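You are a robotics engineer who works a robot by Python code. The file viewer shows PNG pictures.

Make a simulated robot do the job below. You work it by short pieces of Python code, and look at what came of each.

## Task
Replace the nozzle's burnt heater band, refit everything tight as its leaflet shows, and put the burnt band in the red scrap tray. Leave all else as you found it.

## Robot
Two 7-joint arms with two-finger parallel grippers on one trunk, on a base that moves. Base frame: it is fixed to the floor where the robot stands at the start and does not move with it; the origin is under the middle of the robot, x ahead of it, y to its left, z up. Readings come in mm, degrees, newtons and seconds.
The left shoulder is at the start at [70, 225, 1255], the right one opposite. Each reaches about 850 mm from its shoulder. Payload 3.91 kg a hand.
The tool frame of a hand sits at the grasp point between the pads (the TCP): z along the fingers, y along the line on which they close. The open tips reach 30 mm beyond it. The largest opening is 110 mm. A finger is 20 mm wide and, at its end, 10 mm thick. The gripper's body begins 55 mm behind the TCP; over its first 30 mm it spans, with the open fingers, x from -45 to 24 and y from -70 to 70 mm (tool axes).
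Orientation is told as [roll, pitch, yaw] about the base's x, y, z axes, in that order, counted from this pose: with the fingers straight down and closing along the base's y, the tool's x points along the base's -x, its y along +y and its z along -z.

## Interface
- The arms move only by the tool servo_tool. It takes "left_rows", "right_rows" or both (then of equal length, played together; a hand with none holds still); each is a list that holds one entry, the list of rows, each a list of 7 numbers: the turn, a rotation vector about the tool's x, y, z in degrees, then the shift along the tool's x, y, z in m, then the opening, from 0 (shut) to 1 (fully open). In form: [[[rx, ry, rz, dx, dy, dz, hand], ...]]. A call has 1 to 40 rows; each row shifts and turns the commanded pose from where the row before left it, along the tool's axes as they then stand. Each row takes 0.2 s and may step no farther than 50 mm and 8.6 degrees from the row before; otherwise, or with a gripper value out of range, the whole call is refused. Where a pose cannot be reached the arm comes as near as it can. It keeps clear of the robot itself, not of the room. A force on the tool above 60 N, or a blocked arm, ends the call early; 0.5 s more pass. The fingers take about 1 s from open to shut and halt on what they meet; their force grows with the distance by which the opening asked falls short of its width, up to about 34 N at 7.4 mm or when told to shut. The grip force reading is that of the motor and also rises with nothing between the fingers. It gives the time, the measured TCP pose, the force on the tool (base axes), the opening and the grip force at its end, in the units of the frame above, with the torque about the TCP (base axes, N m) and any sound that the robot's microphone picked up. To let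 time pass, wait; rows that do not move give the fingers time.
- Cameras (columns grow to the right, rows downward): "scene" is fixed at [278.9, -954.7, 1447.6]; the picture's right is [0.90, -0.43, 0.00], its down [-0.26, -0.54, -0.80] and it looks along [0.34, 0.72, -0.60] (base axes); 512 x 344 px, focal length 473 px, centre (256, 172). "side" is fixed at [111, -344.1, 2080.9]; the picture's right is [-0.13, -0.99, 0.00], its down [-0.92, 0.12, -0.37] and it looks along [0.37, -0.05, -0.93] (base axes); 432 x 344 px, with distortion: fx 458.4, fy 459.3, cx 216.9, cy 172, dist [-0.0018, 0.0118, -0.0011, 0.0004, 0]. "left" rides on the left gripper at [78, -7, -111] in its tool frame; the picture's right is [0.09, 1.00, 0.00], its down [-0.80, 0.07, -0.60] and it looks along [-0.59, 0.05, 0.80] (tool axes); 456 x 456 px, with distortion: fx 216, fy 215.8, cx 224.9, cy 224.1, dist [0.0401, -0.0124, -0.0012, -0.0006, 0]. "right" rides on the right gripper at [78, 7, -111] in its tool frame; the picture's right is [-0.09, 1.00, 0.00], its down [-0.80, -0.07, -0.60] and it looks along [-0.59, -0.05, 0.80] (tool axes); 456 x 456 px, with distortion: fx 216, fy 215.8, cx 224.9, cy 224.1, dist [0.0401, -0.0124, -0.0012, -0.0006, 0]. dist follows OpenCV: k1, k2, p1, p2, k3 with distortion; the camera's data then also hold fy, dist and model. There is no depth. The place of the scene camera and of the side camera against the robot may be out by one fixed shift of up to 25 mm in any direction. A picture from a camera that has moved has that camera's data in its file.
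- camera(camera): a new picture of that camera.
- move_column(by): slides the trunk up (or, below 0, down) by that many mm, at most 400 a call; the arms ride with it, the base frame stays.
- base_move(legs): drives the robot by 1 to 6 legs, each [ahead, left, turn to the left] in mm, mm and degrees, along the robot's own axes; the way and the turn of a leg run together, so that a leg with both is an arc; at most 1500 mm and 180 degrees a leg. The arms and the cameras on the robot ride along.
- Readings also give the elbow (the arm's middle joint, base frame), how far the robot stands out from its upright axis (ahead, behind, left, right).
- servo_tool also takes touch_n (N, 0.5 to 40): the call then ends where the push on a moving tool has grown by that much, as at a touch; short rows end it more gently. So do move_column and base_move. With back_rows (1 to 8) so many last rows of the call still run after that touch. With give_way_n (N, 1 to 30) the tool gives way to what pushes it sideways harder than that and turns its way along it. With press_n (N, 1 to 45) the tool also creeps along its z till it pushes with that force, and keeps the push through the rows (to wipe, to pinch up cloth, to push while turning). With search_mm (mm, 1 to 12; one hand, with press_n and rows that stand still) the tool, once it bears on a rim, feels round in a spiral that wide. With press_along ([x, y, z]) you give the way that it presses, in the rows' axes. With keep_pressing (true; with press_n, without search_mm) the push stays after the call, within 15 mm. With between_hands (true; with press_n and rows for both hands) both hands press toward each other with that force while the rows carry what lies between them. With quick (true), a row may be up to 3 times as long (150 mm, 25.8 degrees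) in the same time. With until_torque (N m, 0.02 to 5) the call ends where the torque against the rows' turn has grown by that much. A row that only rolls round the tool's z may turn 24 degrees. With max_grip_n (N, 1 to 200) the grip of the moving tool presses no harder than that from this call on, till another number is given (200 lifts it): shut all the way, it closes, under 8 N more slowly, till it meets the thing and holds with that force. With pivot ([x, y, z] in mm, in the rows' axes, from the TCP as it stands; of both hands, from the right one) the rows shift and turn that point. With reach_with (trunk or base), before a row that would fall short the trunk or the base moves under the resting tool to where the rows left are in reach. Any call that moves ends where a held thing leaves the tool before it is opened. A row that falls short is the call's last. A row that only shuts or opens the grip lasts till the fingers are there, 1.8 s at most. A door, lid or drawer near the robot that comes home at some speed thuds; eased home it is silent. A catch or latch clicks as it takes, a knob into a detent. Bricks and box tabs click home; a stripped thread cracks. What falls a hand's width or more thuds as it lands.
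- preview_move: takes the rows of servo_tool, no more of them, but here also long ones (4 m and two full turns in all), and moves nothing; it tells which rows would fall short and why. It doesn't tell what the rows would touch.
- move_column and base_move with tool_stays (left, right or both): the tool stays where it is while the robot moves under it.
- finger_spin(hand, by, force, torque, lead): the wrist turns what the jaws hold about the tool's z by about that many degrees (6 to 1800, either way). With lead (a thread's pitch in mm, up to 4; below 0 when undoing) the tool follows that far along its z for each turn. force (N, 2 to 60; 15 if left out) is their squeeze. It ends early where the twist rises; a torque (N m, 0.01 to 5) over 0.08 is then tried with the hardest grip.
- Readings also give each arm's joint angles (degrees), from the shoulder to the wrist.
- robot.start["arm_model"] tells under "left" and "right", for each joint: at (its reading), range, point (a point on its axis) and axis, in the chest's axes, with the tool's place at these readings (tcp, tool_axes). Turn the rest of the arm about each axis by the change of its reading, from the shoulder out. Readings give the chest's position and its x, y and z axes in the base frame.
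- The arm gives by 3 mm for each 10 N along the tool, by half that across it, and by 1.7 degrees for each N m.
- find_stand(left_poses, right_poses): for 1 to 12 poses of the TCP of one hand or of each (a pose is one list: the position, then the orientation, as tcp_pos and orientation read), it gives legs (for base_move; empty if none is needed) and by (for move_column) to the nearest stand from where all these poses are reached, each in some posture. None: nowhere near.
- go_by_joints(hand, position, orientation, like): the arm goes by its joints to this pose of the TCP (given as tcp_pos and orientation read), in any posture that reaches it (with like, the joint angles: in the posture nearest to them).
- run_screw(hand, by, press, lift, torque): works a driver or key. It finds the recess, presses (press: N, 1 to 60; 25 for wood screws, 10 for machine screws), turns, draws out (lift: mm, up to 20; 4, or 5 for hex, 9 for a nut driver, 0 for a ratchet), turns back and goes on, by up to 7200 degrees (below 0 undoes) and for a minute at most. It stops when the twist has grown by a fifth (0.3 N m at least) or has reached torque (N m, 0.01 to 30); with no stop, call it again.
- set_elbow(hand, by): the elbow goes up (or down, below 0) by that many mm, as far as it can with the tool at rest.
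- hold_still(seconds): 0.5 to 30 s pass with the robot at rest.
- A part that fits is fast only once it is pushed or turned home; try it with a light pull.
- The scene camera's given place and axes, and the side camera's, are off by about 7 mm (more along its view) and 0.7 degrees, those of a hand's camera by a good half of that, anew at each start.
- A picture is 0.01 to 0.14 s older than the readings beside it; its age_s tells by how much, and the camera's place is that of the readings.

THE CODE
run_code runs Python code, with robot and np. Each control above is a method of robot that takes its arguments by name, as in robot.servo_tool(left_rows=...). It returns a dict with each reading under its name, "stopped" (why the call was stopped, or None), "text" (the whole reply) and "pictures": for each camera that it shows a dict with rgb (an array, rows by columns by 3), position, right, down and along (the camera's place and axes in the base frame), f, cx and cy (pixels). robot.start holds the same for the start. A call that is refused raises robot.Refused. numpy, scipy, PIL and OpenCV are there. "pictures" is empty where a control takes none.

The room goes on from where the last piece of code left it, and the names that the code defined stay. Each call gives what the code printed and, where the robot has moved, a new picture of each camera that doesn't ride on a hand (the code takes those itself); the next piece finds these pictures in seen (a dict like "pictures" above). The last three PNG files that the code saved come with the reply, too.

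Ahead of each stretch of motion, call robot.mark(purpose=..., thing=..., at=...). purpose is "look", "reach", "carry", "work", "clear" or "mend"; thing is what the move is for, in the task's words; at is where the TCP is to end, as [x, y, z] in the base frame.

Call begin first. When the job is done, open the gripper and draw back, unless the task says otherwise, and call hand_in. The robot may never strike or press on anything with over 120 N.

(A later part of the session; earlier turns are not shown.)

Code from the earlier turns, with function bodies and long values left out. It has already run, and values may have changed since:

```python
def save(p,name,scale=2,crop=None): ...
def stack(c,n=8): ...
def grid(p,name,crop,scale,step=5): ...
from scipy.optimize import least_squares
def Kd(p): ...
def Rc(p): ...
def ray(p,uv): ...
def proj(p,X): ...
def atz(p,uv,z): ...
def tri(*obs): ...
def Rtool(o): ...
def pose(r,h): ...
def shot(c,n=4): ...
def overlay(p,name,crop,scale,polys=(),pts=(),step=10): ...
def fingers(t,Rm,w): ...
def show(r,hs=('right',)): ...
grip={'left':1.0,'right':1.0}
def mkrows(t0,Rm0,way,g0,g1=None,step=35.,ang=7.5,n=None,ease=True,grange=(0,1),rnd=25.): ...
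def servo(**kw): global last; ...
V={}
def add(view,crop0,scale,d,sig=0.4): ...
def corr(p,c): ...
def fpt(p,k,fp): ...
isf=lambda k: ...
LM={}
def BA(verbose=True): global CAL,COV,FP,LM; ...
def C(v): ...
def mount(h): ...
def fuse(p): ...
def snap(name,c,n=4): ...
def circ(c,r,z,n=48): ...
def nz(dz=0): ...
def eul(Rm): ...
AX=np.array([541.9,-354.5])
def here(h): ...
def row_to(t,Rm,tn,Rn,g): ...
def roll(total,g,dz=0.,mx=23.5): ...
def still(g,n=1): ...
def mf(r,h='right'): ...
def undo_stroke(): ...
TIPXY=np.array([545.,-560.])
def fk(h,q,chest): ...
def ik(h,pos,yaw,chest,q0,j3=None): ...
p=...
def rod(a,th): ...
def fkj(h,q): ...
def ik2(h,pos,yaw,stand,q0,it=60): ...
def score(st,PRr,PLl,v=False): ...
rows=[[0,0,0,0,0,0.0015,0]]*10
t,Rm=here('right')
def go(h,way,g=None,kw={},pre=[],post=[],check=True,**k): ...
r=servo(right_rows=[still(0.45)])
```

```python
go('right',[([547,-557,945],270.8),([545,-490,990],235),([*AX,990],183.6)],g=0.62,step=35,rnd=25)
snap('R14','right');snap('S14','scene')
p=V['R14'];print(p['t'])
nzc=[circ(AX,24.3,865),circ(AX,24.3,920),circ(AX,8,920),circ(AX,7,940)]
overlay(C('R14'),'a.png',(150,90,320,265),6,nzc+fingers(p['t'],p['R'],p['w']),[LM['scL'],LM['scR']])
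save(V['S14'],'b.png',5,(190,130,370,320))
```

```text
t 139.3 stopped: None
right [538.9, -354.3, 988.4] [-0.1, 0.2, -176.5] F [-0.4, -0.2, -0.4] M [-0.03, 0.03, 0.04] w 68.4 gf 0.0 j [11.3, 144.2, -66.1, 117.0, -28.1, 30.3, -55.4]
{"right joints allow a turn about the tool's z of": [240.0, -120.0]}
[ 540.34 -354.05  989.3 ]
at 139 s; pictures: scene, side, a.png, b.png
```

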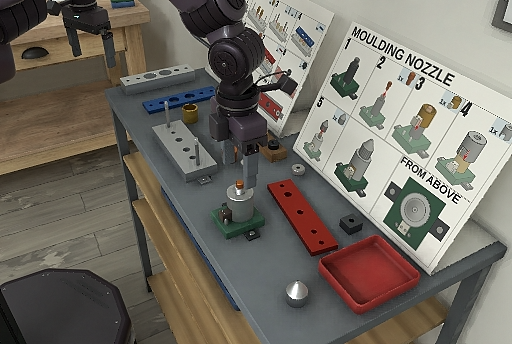

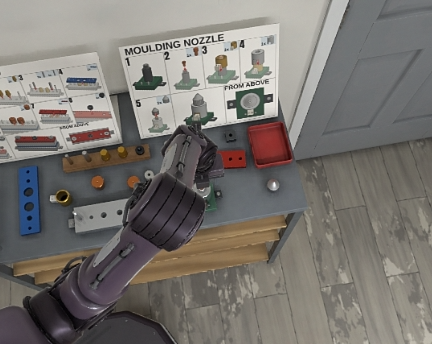

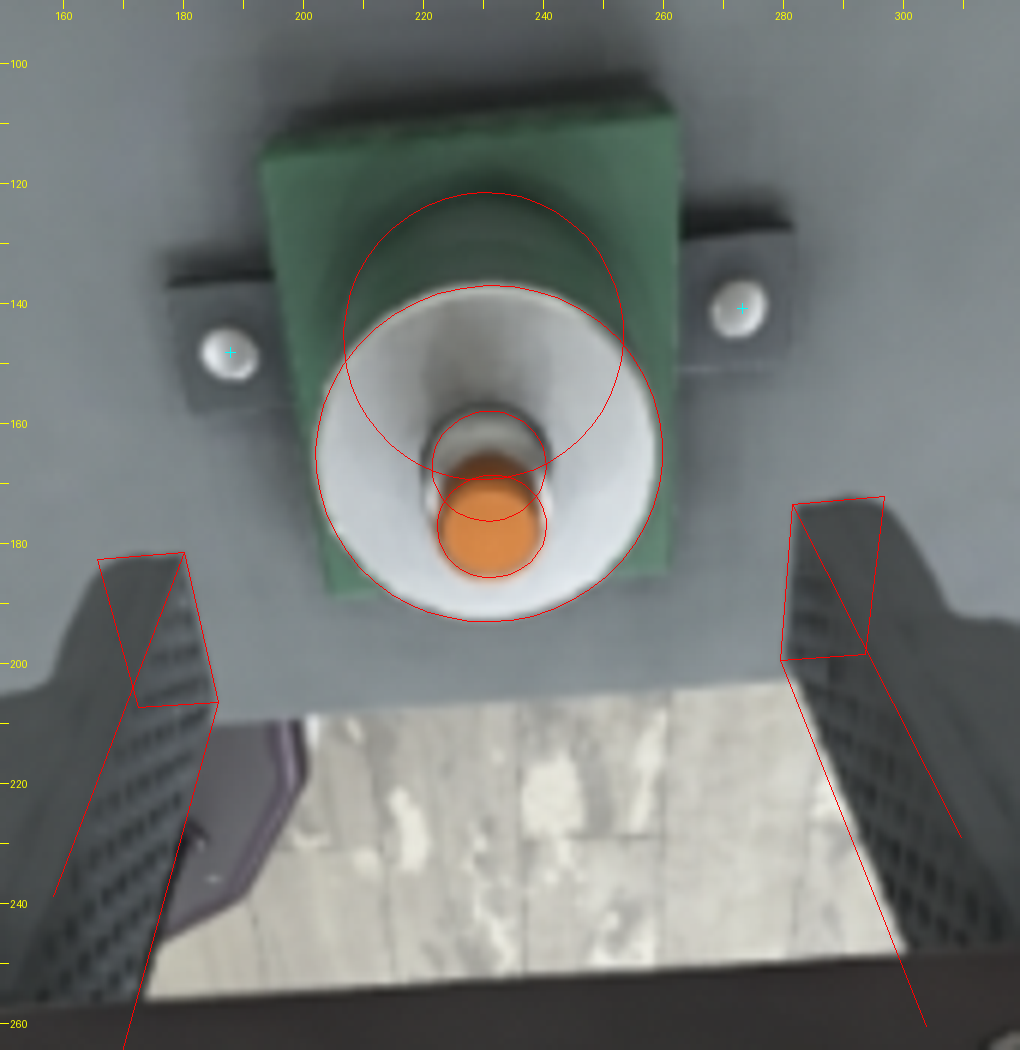

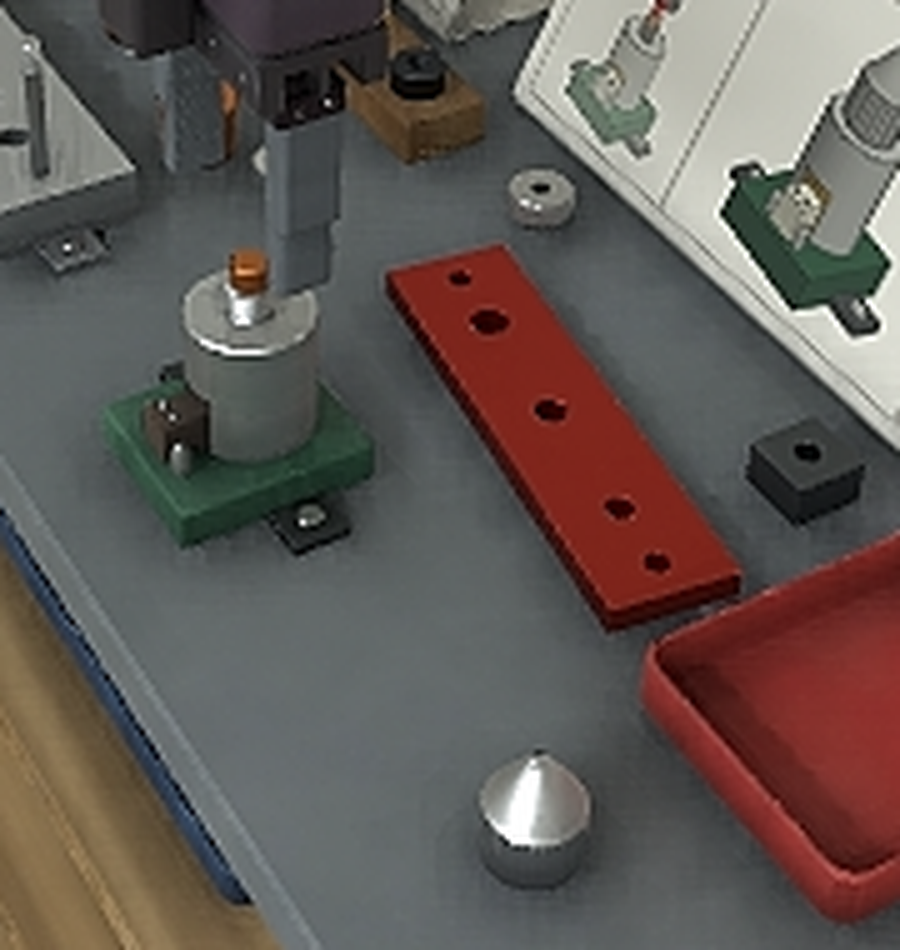

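```python
def blob(p,uv,r=6):
    g=p['rgb'].astype(float).mean(2);u,v=uv
    for it in range(4):
        yy,xx=np.mgrid[int(v)-r-5:int(v)+r+6,int(u)-r-5:int(u)+r+6];w=g[yy,xx];d=np.hypot(xx-u,yy-v)
        bg=np.median(w[(d>r+1)&(d<r+3)]);fg=np.percentile(w[d<r*0.6],20)
        m=np.clip((w-bg)/(max(fg-bg,5)),0,1);m=np.clip((m-0.3)/0.4,0,1)*(d<r+2)
        u,v=(m*xx).sum()/m.sum(),(m*yy).sum()/m.sum()
    return np.array([u,v])
def vpos(v,keys=('scL','scR')):
    """tool position refined by the two clamp screws"""
    p=C(v);obs=[]
    for k in keys:
        uv=proj(p,LM[k])[0];dist=(LM[k]-p['position'])@p['along'];obs.append(blob(p,uv,int(round(4.8*216/dist))))
    def f(d):
        q=dict(p);q['position']=p['position']+d
        return np.r_[np.ravel([proj(q,LM[k])[0]-o for k,o in zip(keys,obs)])/0.25,d/np.array([1.5,1.5,0.5])]
    s=least_squares(f,np.zeros(3));return V[v]['t']+s.x
for v in['R3','R4','R6','R14']:print(v,V[v]['t'],vpos(v))
go('right',[([*AX,912],183.6)],g=0.58,step=22)
snap('R15','right');print(V['R15']['t'],vpos('R15'))
p=V['R15'];overlay(C('R15'),'a.png',(150,90,320,265),6,nzc+fingers(p['t'],p['R'],p['w']),[LM['scL'],LM['scR']])
```

```text
R3 [ 542.93 -355.02  952.82] [ 543.25 -354.33  952.88]
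R4 [ 541.52 -354.38  956.51] [ 542.22 -354.62  956.24]
R6 [ 540.52 -353.53  957.98] [ 540.36 -354.81  957.77]
R14 [ 540.34 -354.05  989.3 ] [ 540.77 -354.3   989.13]
t 141.4 stopped: None
right [540.3, -353.7, 913.0] [0.2, -0.1, -176.1] F [0.5, -0.1, 0.0] M [0.01, 0.0, 0.0] w 63.9 gf 0.0 j [12.7, 130.4, -69.1, 113.0, -30.0, 19.7, -57.7]
{"right joints allow a turn about the tool's z of": [240.0, -140.0]}
[ 541.78 -354.99  912.56] [ 540.59 -355.02  910.66]
at 141 s; pictures: scene, side, a.png
```

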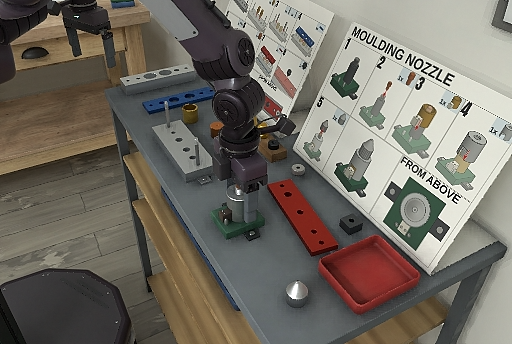

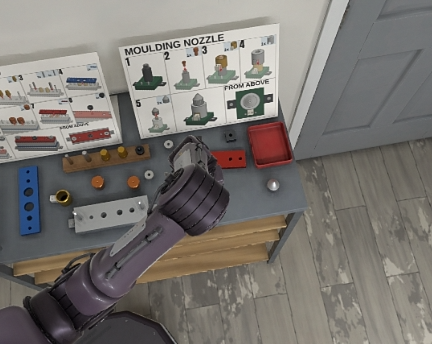

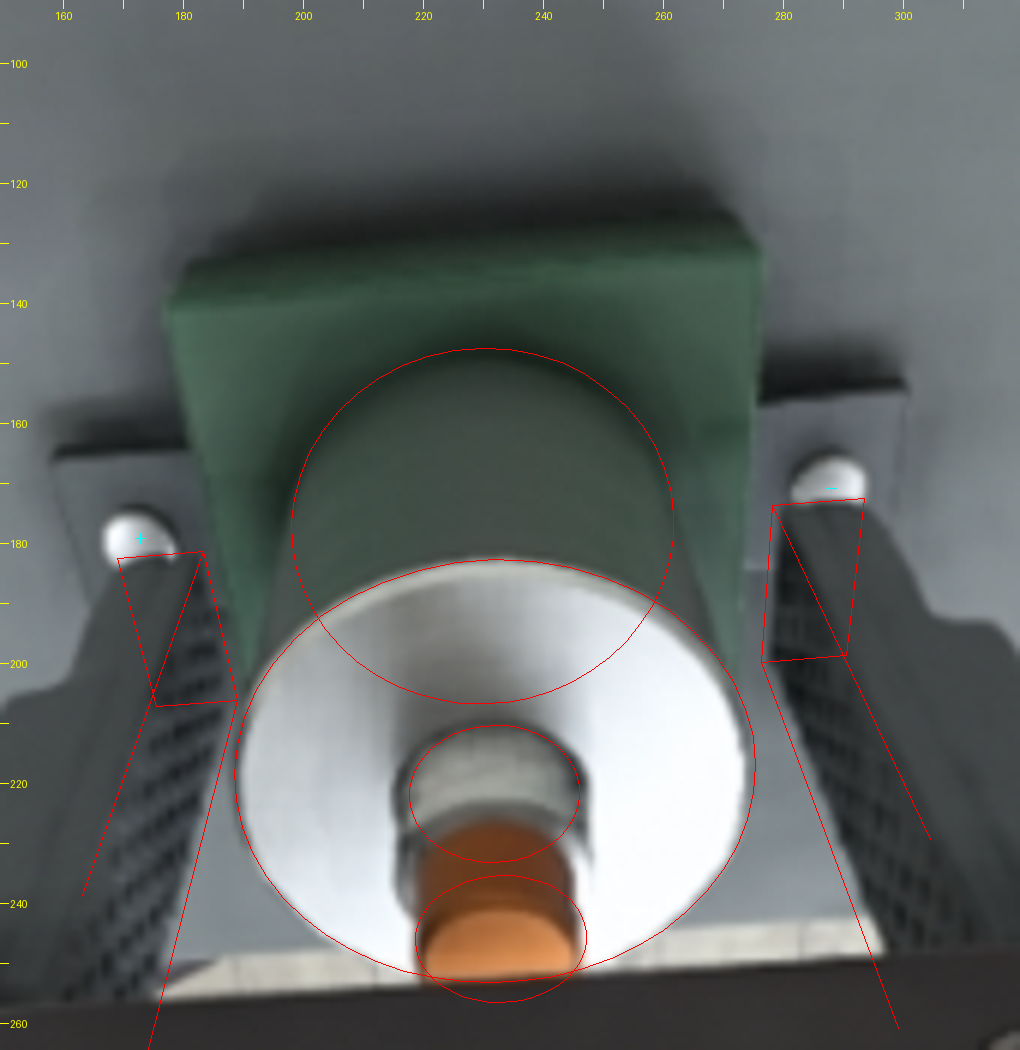

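```python
r=servo(right_rows=[still(0.0)+still(0.0,2)],max_grip_n=18);show(r);print(mf(r))
snap('R16','right');cov_on=(V['R16']['t'].copy(),V['R16']['R'].copy());print(cov_on[0])
robot.mark(purpose='carry',thing="nozzle's cover",at=[*AX,1003])
t,Rm=here('right')
rows=[[0,0,0,*map(float,Rm.T@np.array([0,0,d])/1000),0] for d in [2,3,4]+[5]*5]
r=servo(right_rows=[rows],touch_n=8);show(r)
snap('R17','right');snap('S17','scene')
save(V['R17'],'a.png',5,(150,90,320,265));save(V['S17'],'b.png',9,(200,140,290,250))
```

```text
t 142.7 stopped: None
right [543.4, -355.2, 912.0] [0.3, 0.0, -176.1] F [0.2, 0.0, 0.4] M [0.03, 0.01, 0.04] w 48.9 gf 17.0 j [12.6, 130.4, -68.9, 113.0, -30.1, 19.6, -57.6]
{"right joints allow a turn about the tool's z of": [240.0, -140.0]}
[0.03, 0.04, 0.1]
[ 543.64 -354.71  912.03]
t 144.8 stopped: None
right [543.4, -355.5, 946.8] [0.3, 0.0, -176.0] F [0.1, -0.9, 0.5] M [0.03, 0.0, -0.03] w 48.9 gf 16.4 j [13.9, 135.8, -67.4, 114.9, -31.7, 23.6, -57.6]
{"right joints allow a turn about the tool's z of": [240.0, -130.0]}
at 145 s; pictures: scene, side, a.png, b.png
```

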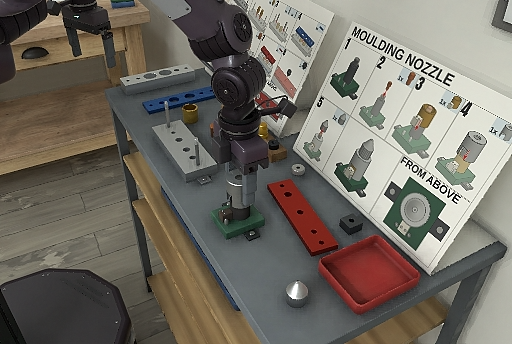

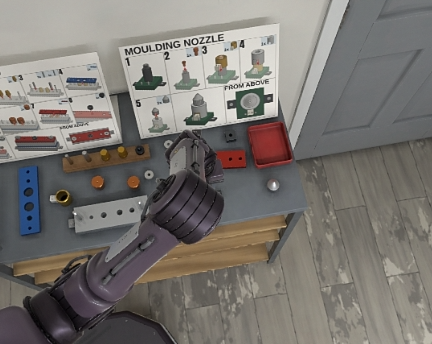

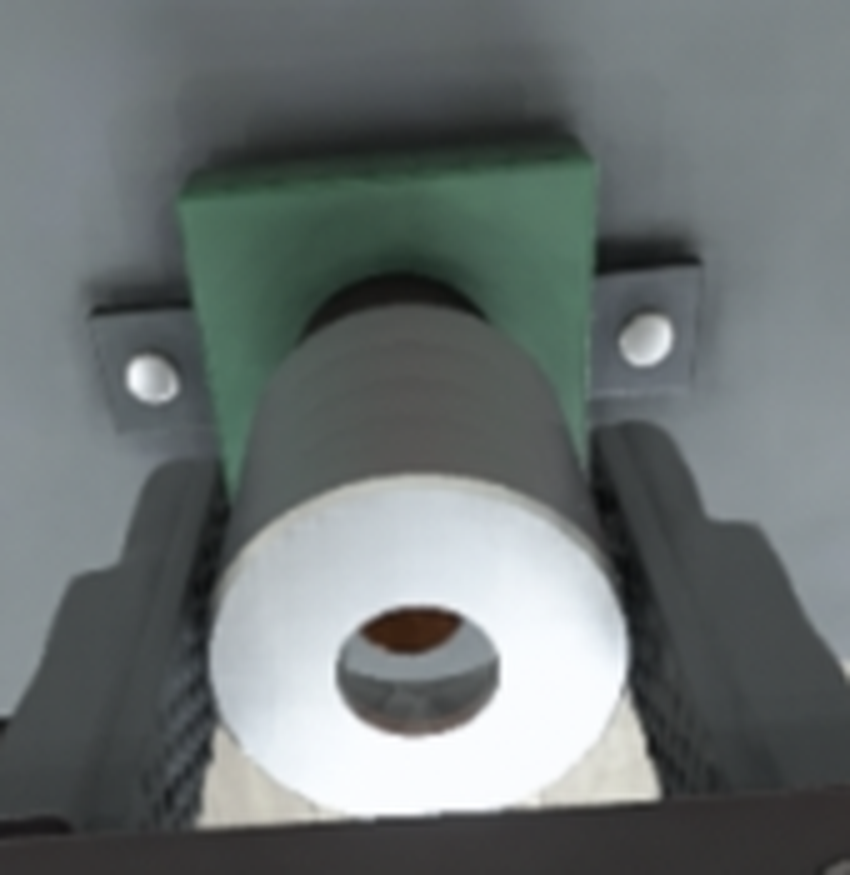

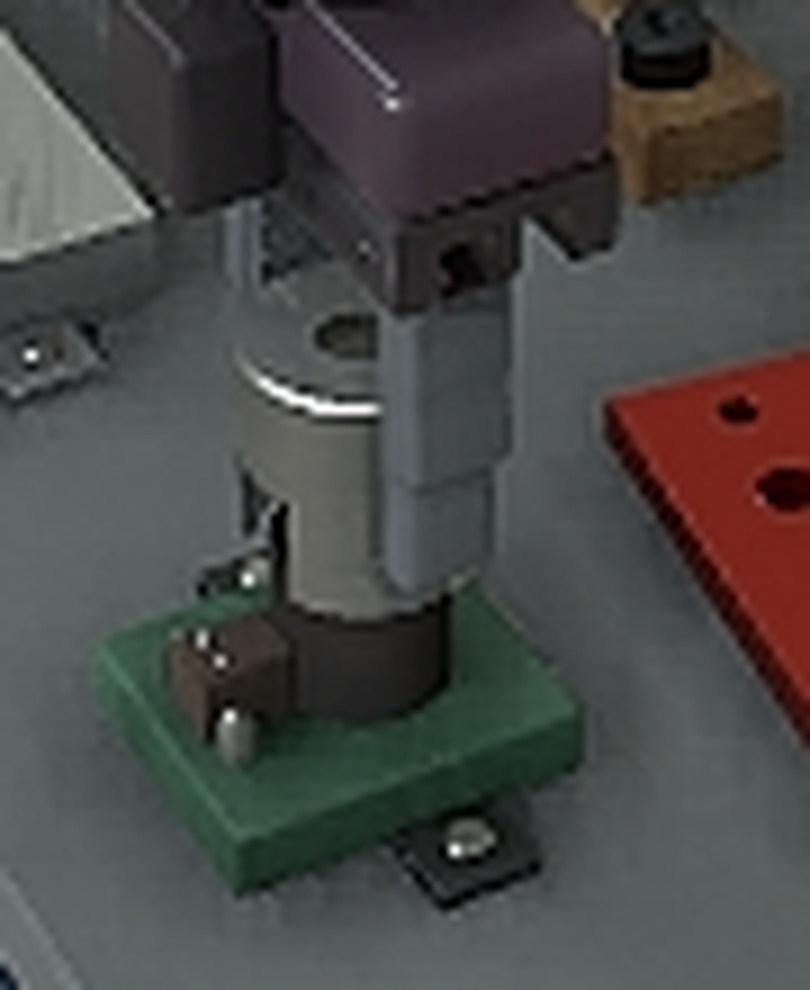

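```python
print(vpos('R17'),V['R17']['t'])
COVXY=np.array([538.,-475.])
robot.mark(purpose='carry',thing="nozzle's cover",at=[*COVXY,898])
t,Rm=here('right')
r=go('right',[([t[0],t[1],1012],183.8),([540,-430,1012],183.8),([*COVXY,975],183.8),([*COVXY,906],183.8)],step=28,rnd=14)
if r and not r['stopped']:
    r=servo(right_rows=[[[0,0,0,0,0,0.0015,0]]*10],touch_n=2.5);show(r)
snap('R18','right');snap('S18','scene');cov_down=(V['R18']['t'].copy(),V['R18']['R'].copy());print(cov_down[0])
save(V['R18'],'a.png',3,(60,60,400,265));save(V['S18'],'b.png',7,(200,160,330,310))
```

```text
[ 543.41 -354.94  946.25] [ 543.34 -354.81  946.72]
t 147.6 stopped: None
right [536.7, -475.2, 904.8] [-0.4, -0.2, -176.7] F [0.3, 0.7, -0.9] M [0.02, 0.04, -0.05] w 48.9 gf 16.3 j [25.7, 124.3, -84.8, 92.7, -34.4, 28.5, -75.9]
{"right joints allow a turn about the tool's z of": [270.0, -150.0]}
t 149.9 stopped: stopped in row 9 (right hand): the force on the tool changed by as much as was asked; the commanded pose now lies on the row's line, as far along as the tool got
right [537.4, -475.5, 894.4] [-0.4, -0.2, -176.7] F [0.4, 0.1, 0.5] M [-0.01, -0.01, 0.0] w 48.9 gf 16.6 j [25.8, 122.9, -85.7, 92.1, -33.5, 27.8, -75.6]
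{"right joints allow a turn about the tool's z of": [270.0, -150.0], 'stopped in row 9 (right hand)': "the force on the tool changed by as much as was asked; the commanded pose now lies on the row's line, as far along as the tool got"}
[ 537.55 -474.83  894.21]
at 150 s; pictures: scene, side, a.png, b.png
```

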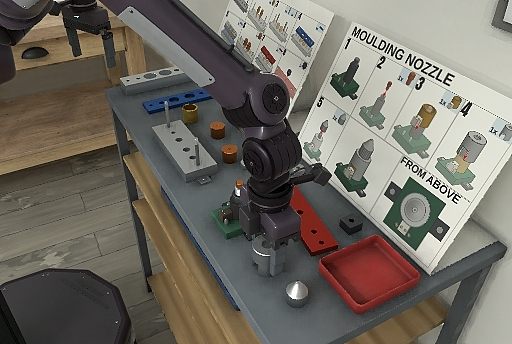

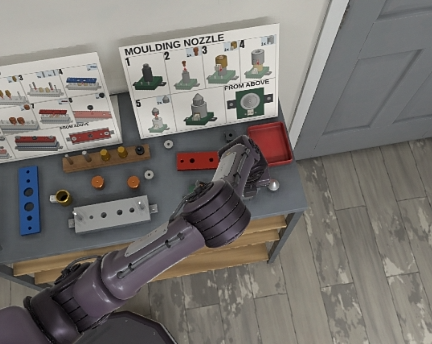

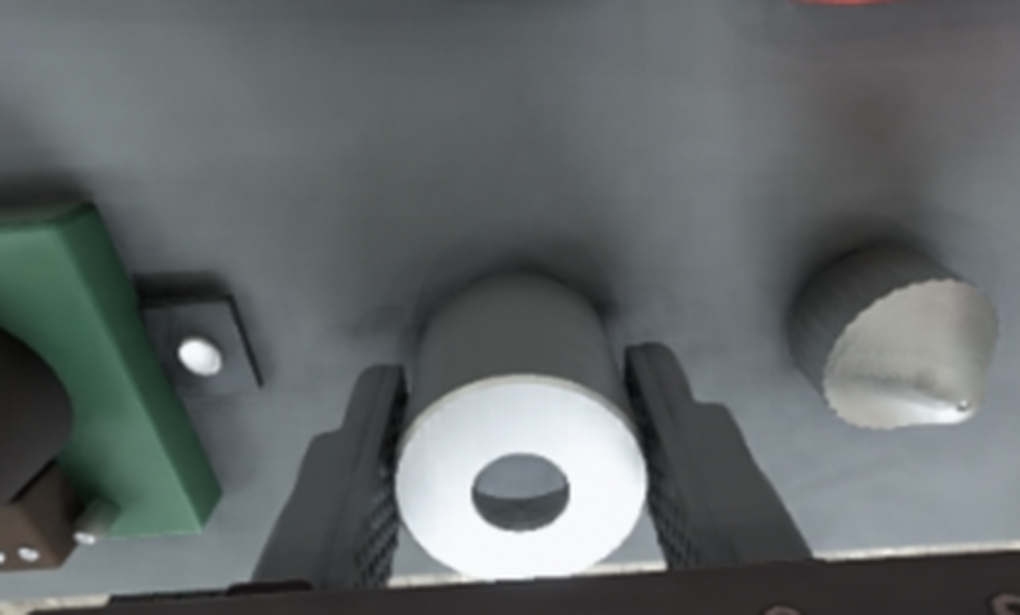

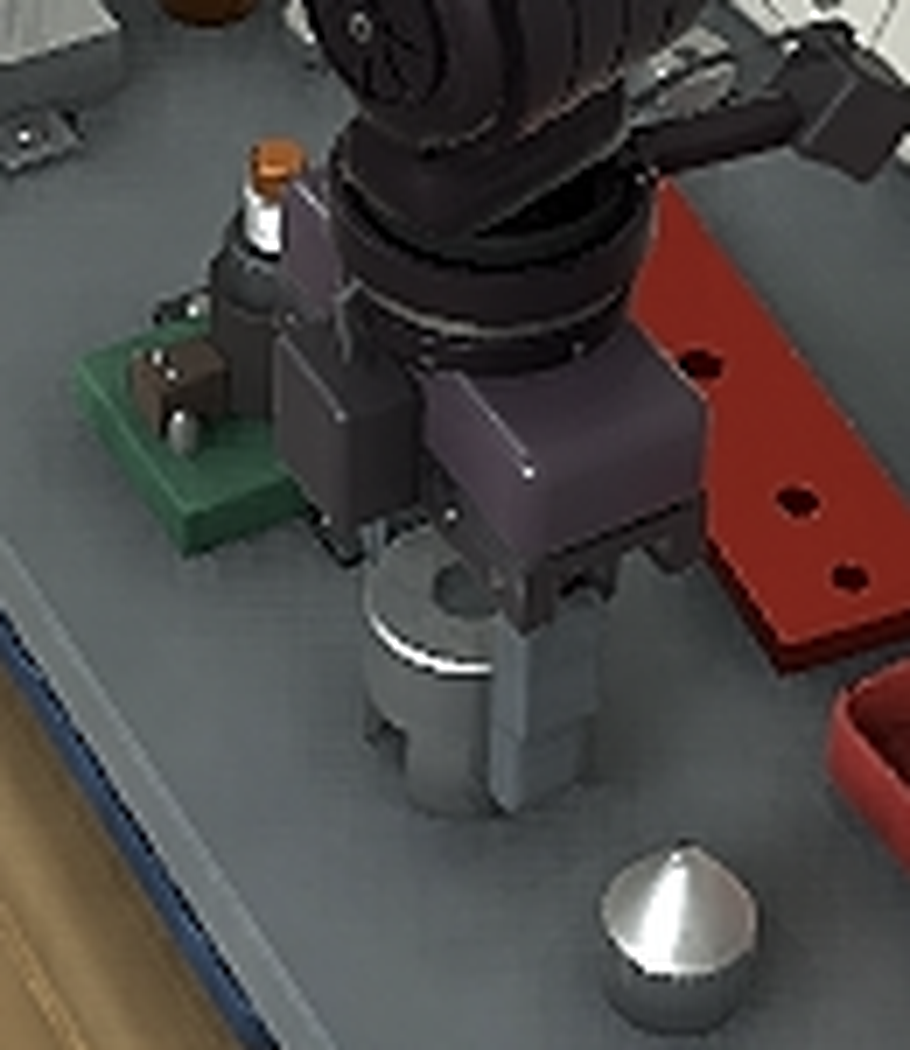

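```python
robot.mark(purpose='clear',thing="nozzle's cover",at=[*COVXY,960])
r=servo(right_rows=[still(0.56)]);show(r)
snap('R19','right')
robot.mark(purpose='reach',thing="burnt heater band",at=[*AX,905])
t,Rm=here('right')
go('right',[([t[0],t[1],965],183.6),([540,-430,990],183.6),([*AX,988],183.6)],g=0.52,step=30,rnd=18,grange=(0.4,1))
snap('R20','right');snap('S20','scene')
p=V['R20'];print(p['t'],vpos('R20'))
bc=[circ(AX,18.5,866),circ(AX,18.5,905),circ(AX,14,905),circ(AX,14,914),circ(AX,7,943)]
overlay(C('R20'),'a.png',(170,90,300,220),8,bc,[LM['scL'],LM['scR']])
overlay(C('S20'),'b.png',(200,160,280,250),11,bc)
```

```text
t 150.7 stopped: None
right [537.9, -475.4, 894.4] [-0.4, -0.3, -176.7] F [0.1, 0.3, 0.2] M [0.01, -0.02, -0.02] w 62.0 gf 0.0 j [25.7, 122.8, -85.6, 92.0, -33.6, 27.8, -75.6]
{"right joints allow a turn about the tool's z of": [270.0, -150.0]}
t 153.5 stopped: None
right [538.2, -354.1, 986.1] [0.2, 0.1, -176.0] F [-0.5, -0.1, 0.1] M [0.02, 0.03, 0.01] w 57.2 gf 0.1 j [24.8, 138.7, -66.1, 116.1, -44.4, 26.2, -62.3]
{"right joints allow a turn about the tool's z of": [240.0, -120.0]}
[ 538.77 -353.66  986.41] [ 538.75 -354.54  986.1 ]
at 154 s; pictures: scene, side, a.png, b.png
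```

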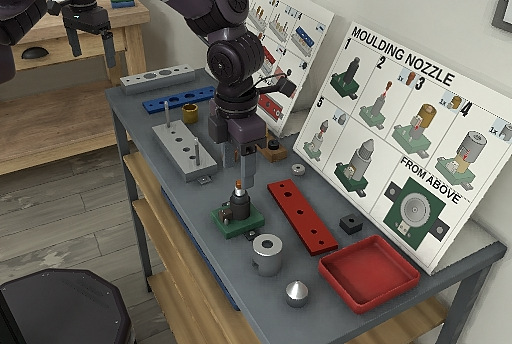

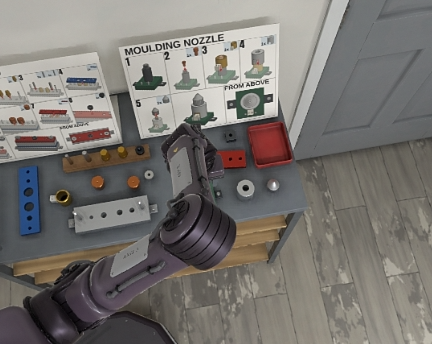

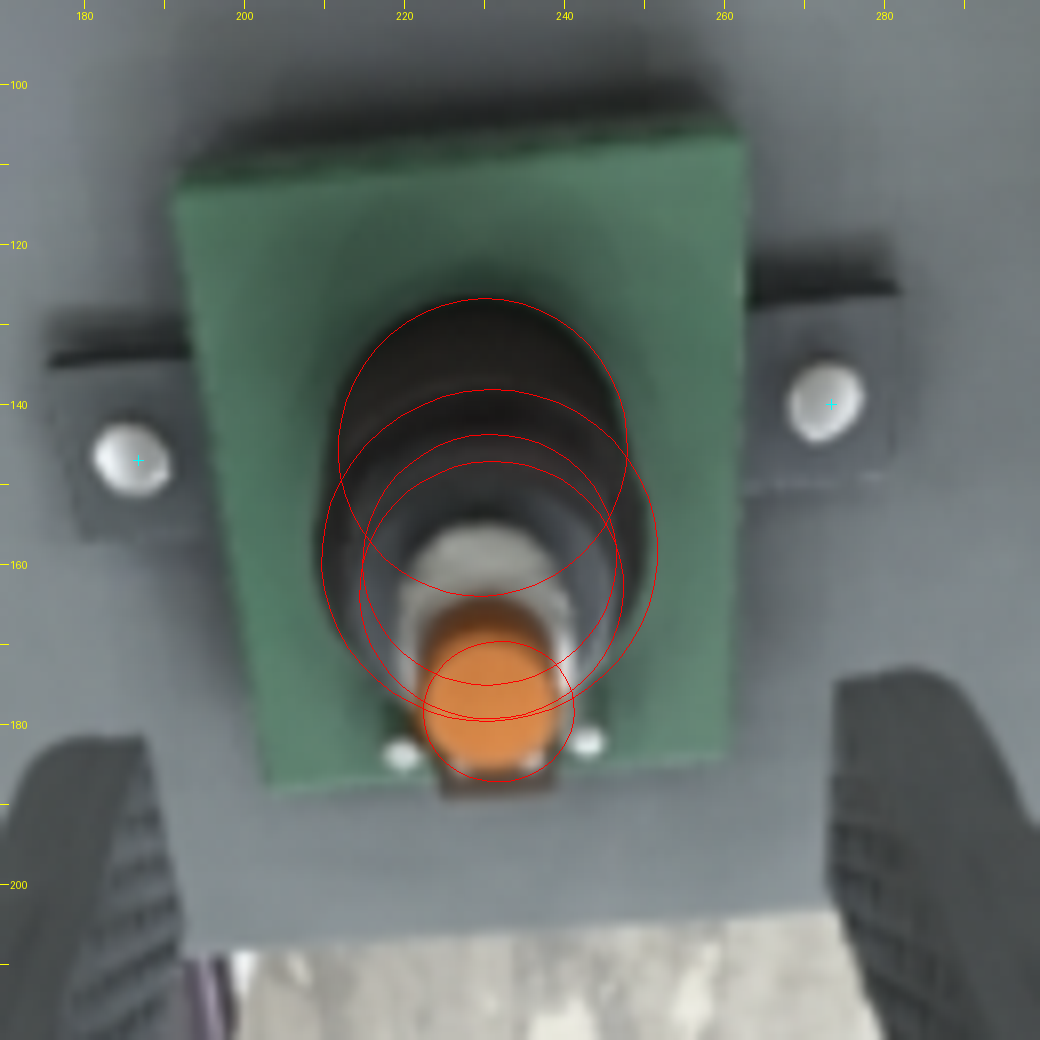

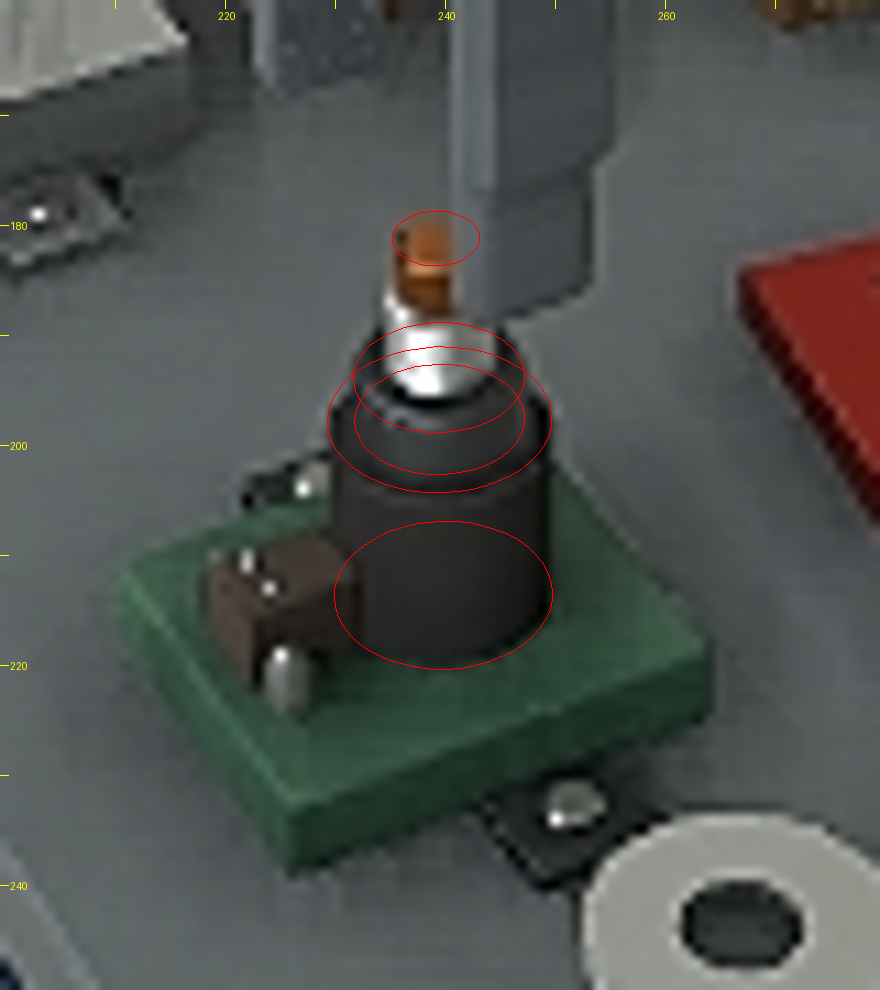

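```python
go('right',[([*AX,960],183.6),([*AX,906],183.6)],g=0.46,step=22,rnd=10)
snap('R21','right');p=V['R21'];print(p['t'])
bc=[circ(AX,18.5,868),circ(AX,18.5,905),circ(AX,14,905),circ(AX,14,914),circ(AX,7,941)]
overlay(C('R21'),'a.png',(150,110,320,265),6,bc+fingers(p['t'],p['R'],p['w']),[LM['scL'],LM['scR']])
```

```text
t 155.4 stopped: None
right [542.2, -353.6, 906.1] [-0.2, 0.2, -176.6] F [-0.8, 0.2, -0.1] M [0.0, 0.04, 0.0] w 50.1 gf 0.0 j [23.1, 127.2, -72.5, 112.1, -38.1, 17.2, -61.4]
{"right joints allow a turn about the tool's z of": [250.0, -140.0]}
[ 542.12 -354.55  905.96]
at 155 s; pictures: scene, side, a.png
```

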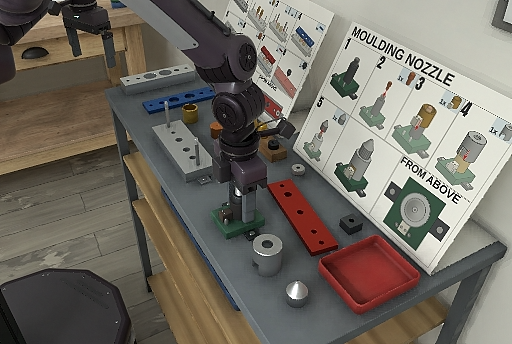

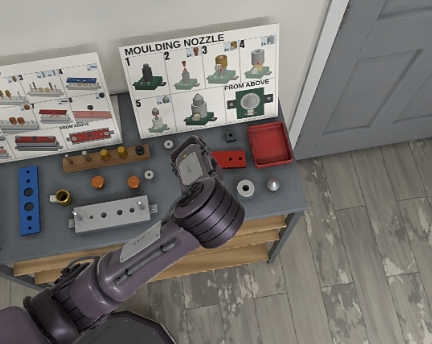

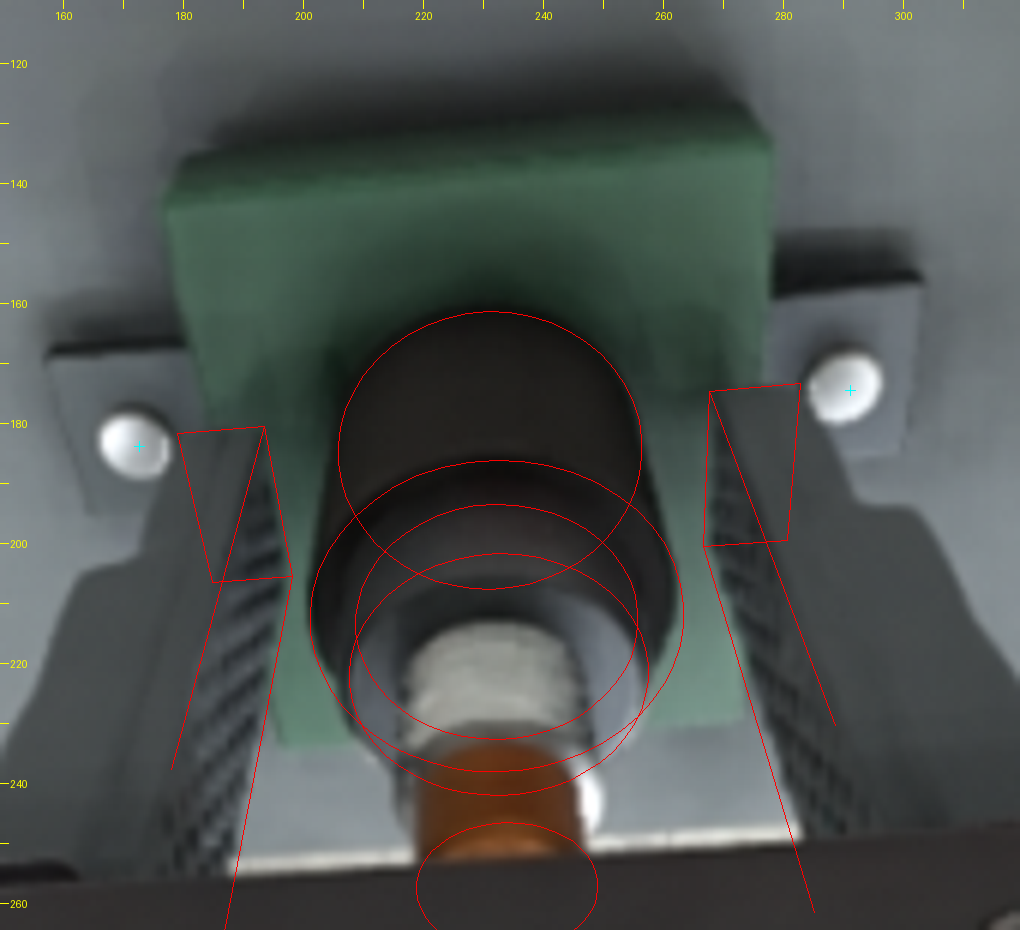

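```python
r=servo(right_rows=[still(0.0)+still(0.0,2)],max_grip_n=20);show(r);print(mf(r))
snap('R22','right');print(V['R22']['t'])
robot.mark(purpose='carry',thing="burnt heater band",at=[*AX,995])
t,Rm=here('right')
rows=[[0,0,0,*map(float,Rm.T@np.array([0,0,d])/1000),0] for d in [2,3,4]+[5]*9]
r=servo(right_rows=[rows],touch_n=10);show(r)
snap('R23','right');snap('S23','scene');print(V['R23']['t'],vpos('R23'))
save(V['R23'],'a.png',6,(150,90,320,265));save(V['S23'],'b.png',9,(200,140,290,250))
```

```text
t 156.8 stopped: None
right [542.4, -353.2, 906.3] [-0.1, 0.2, -176.5] F [-0.2, 1.4, 0.7] M [0.04, 0.06, -0.01] w 37.4 gf 20.1 j [24.4, 127.1, -72.9, 112.1, -39.2, 16.8, -61.8]
{"right joints allow a turn about the tool's z of": [250.0, -140.0]}
[0.24, 0.64, 0.16]
[ 543.24 -353.73  906.34]
t 160.3 stopped: None
right [540.5, -354.1, 960.3] [0.0, 0.2, -176.5] F [-0.8, -0.4, -0.4] M [0.01, -0.05, -0.01] w 37.4 gf 20.2 j [25.3, 134.7, -68.4, 114.8, -43.1, 22.8, -62.0]
{"right joints allow a turn about the tool's z of": [240.0, -120.0]}
[ 541.5  -354.31  960.08] [ 542.23 -355.41  959.58]
at 160 s; pictures: scene, side, a.png, b.png
```

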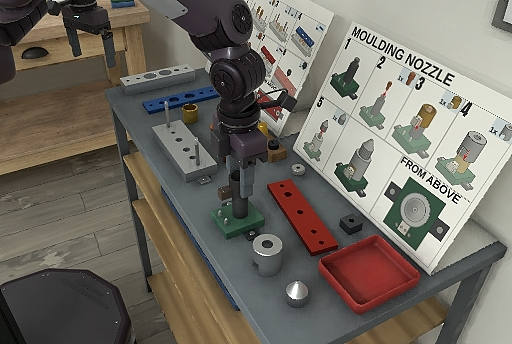

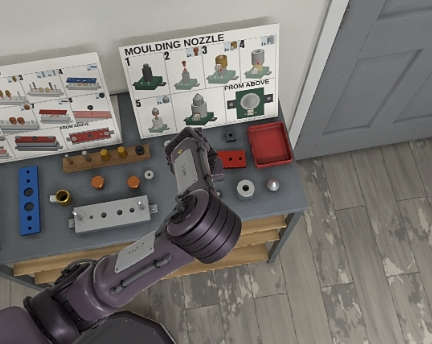

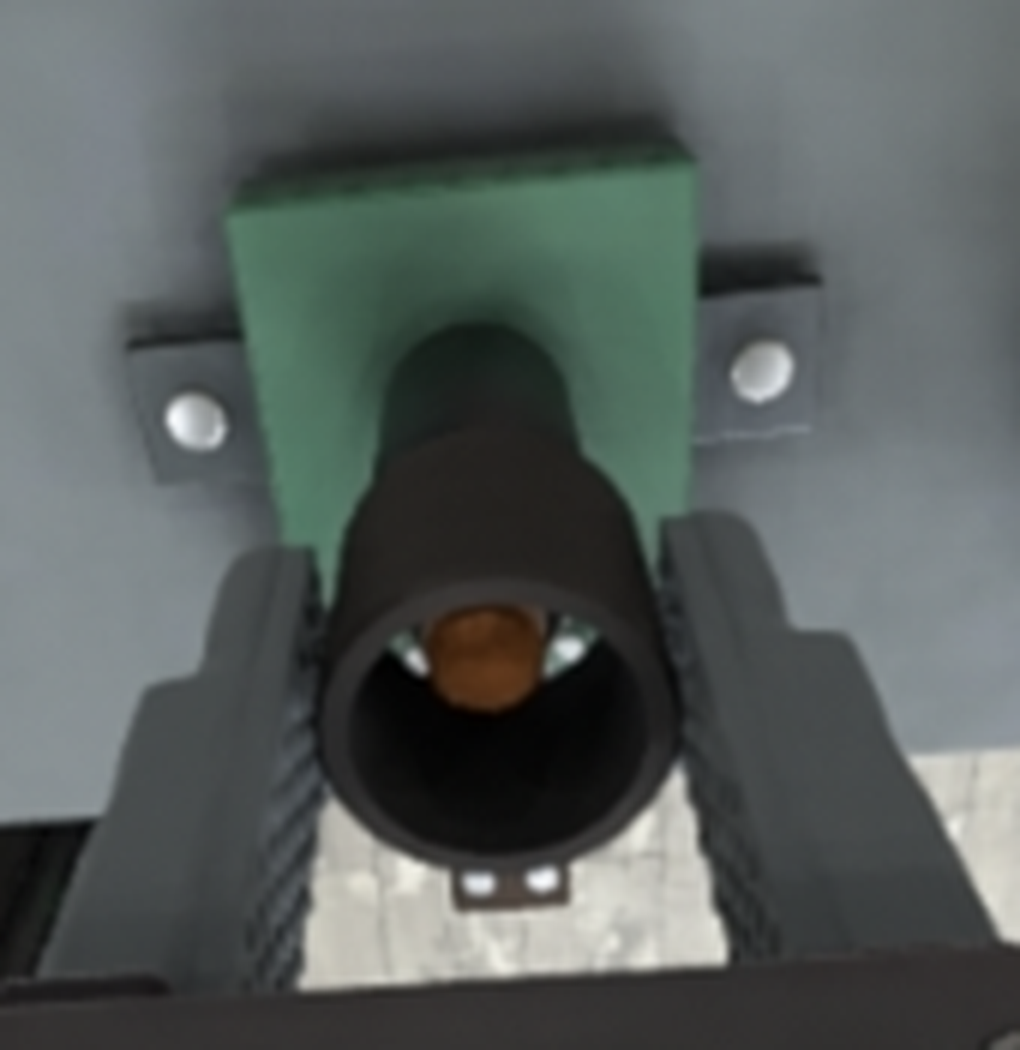

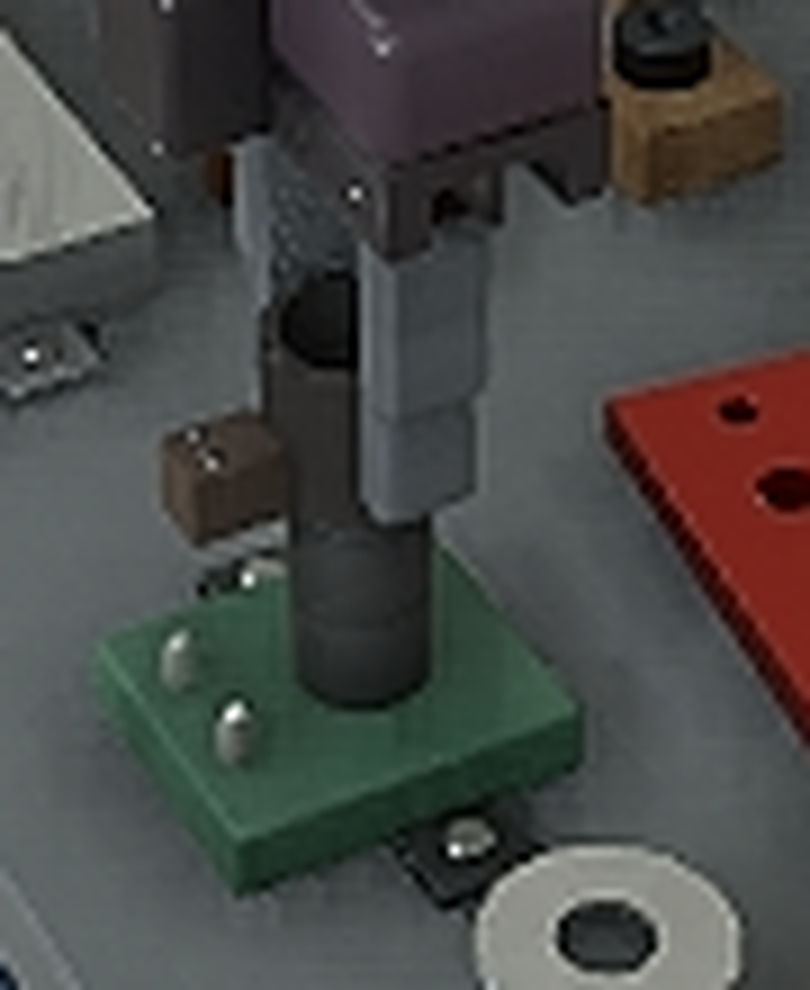

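```python
robot.mark(purpose='carry',thing="burnt heater band",at=[672,-568,892])
t,Rm=here('right')
r=go('right',[([t[0],t[1],1005],183.6),([600,-445,1000],168),([672,-568,955],145),([672,-568,901],145)],step=32,rnd=16)
if r and not r['stopped']:
    snap('R24','right')
    r=servo(right_rows=[[[0,0,0,0,0,0.0015,0]]*10],touch_n=2.5);show(r)
snap('R25','right');snap('S25','scene');print(V['R25']['t'])
save(V['R25'],'a.png',3,(60,40,400,265));save(V['S25'],'b.png',5,(200,160,430,320))
```

```text
t 164.1 stopped: None
right [673.8, -567.0, 900.0] [0.0, -0.1, 145.2] F [-0.7, -0.6, -0.5] M [0.0, -0.01, -0.01] w 37.4 gf 20.4 j [-48.1, 102.2, -27.2, 36.3, -27.5, 58.9, -35.9]
{"right joints allow a turn about the tool's z of": [220.0, -190.0]}
t 166.0 stopped: stopped in row 7 (right hand): the force on the tool changed by as much as was asked; the commanded pose now lies on the row's line, as far along as the tool got
right [673.8, -569.0, 892.9] [0.0, -0.2, 145.2] F [0.6, 0.1, 1.3] M [0.02, -0.06, 0.01] w 37.4 gf 20.3 j [-51.4, 101.8, -25.3, 36.0, -24.8, 59.0, -33.7]
{"right joints allow a turn about the tool's z of": [210.0, -190.0], 'stopped in row 7 (right hand)': "the force on the tool changed by as much as was asked; the commanded pose now lies on the row's line, as far along as the tool got"}
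[ 673.99 -568.37  893.21]
at 166 s; pictures: scene, side, a.png, b.png
```

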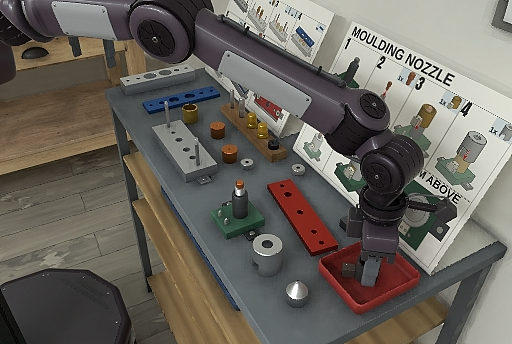

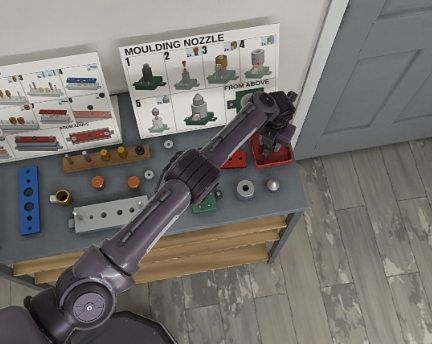

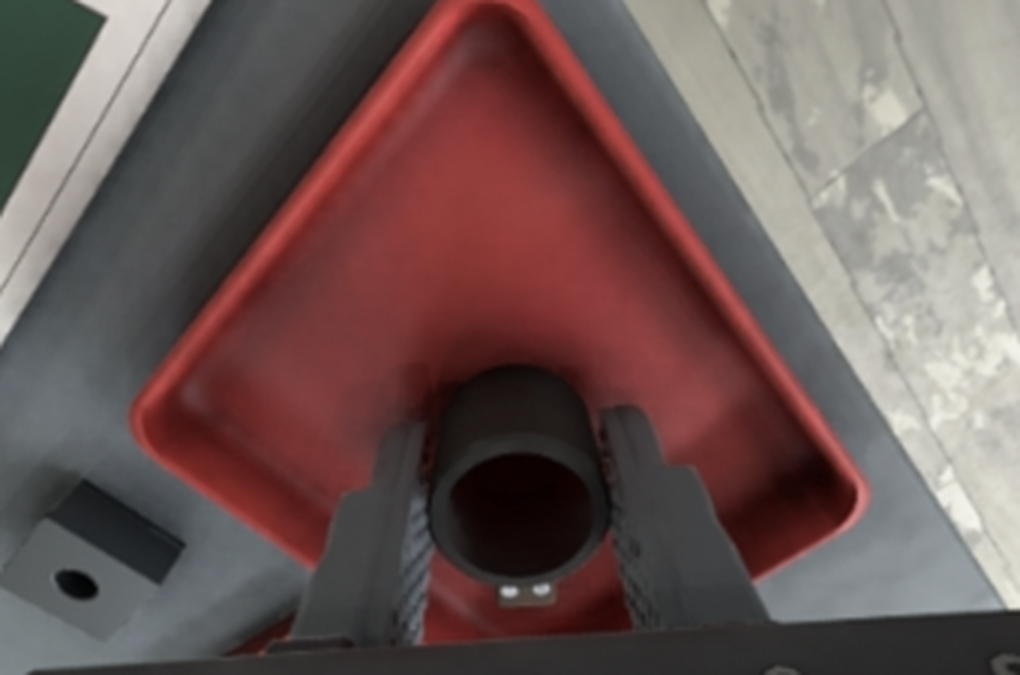

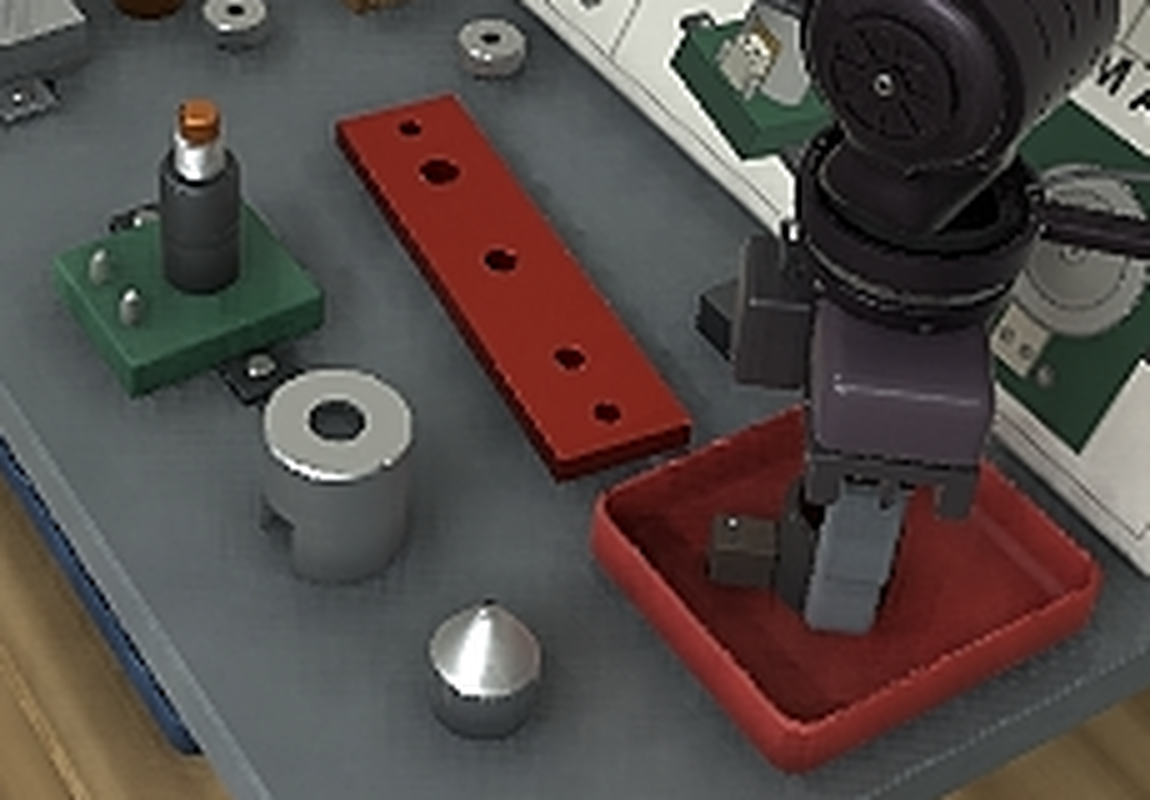

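```python
print('studs',tri((C('S2'),(165.3,100.8)),(C('D0'),(72.8,211.8))),tri((C('S2'),(195.5,137)),(C('D0'),(138.3,200.5))))
robot.mark(purpose='clear',thing="burnt heater band",at=[674,-568,950])
r=servo(right_rows=[still(0.47)]);show(r)
robot.mark(purpose='reach',thing="new heater band",at=[581,30,889])
t,Rm=here('right')
r=go('right',[([t[0],t[1],945],145),([640,-480,1005],138),([590,-120,1010],101),([581,26,975],91)],g=0.52,step=42,rnd=25,grange=(0.3,1))
if r:
    snap('R26','right');snap('S26','scene');p=V['R26'];print(p['t'])
    B=LM['band'][:2]
    overlay(C('R26'),'a.png',(130,70,340,260),5,[circ(B,18.5,851),circ(B,18.5,887)],[LM[k] for k in('g1','g2','gFL','gNL')])
```

```text
studs (array([511.38, -14.94, 940.58]), array([0.6, 0.6])) (array([ 520.98, -186.55,  941.98]), array([0.66, 0.66]))
t 166.8 stopped: None
right [674.0, -569.5, 892.6] [0.1, -0.2, 145.1] F [0.0, -0.6, 0.1] M [0.01, 0.0, 0.03] w 51.7 gf 0.0 j [-52.4, 101.8, -24.9, 35.7, -24.2, 59.3, -33.1]
{"right joints allow a turn about the tool's z of": [210.0, -190.0]}
t 172.3 stopped: None
right [578.6, 26.0, 973.0] [-0.3, 0.0, 90.8] F [-0.3, -0.2, 0.3] M [0.03, -0.01, -0.02] w 57.3 gf 0.0 j [-38.3, 133.6, 26.8, 118.6, -56.5, 19.0, 90.4]
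{"right joints allow a turn about the tool's z of": [80.0, -260.0]}
[579.73  26.51 973.34]
at 172 s; pictures: scene, side, a.png
```

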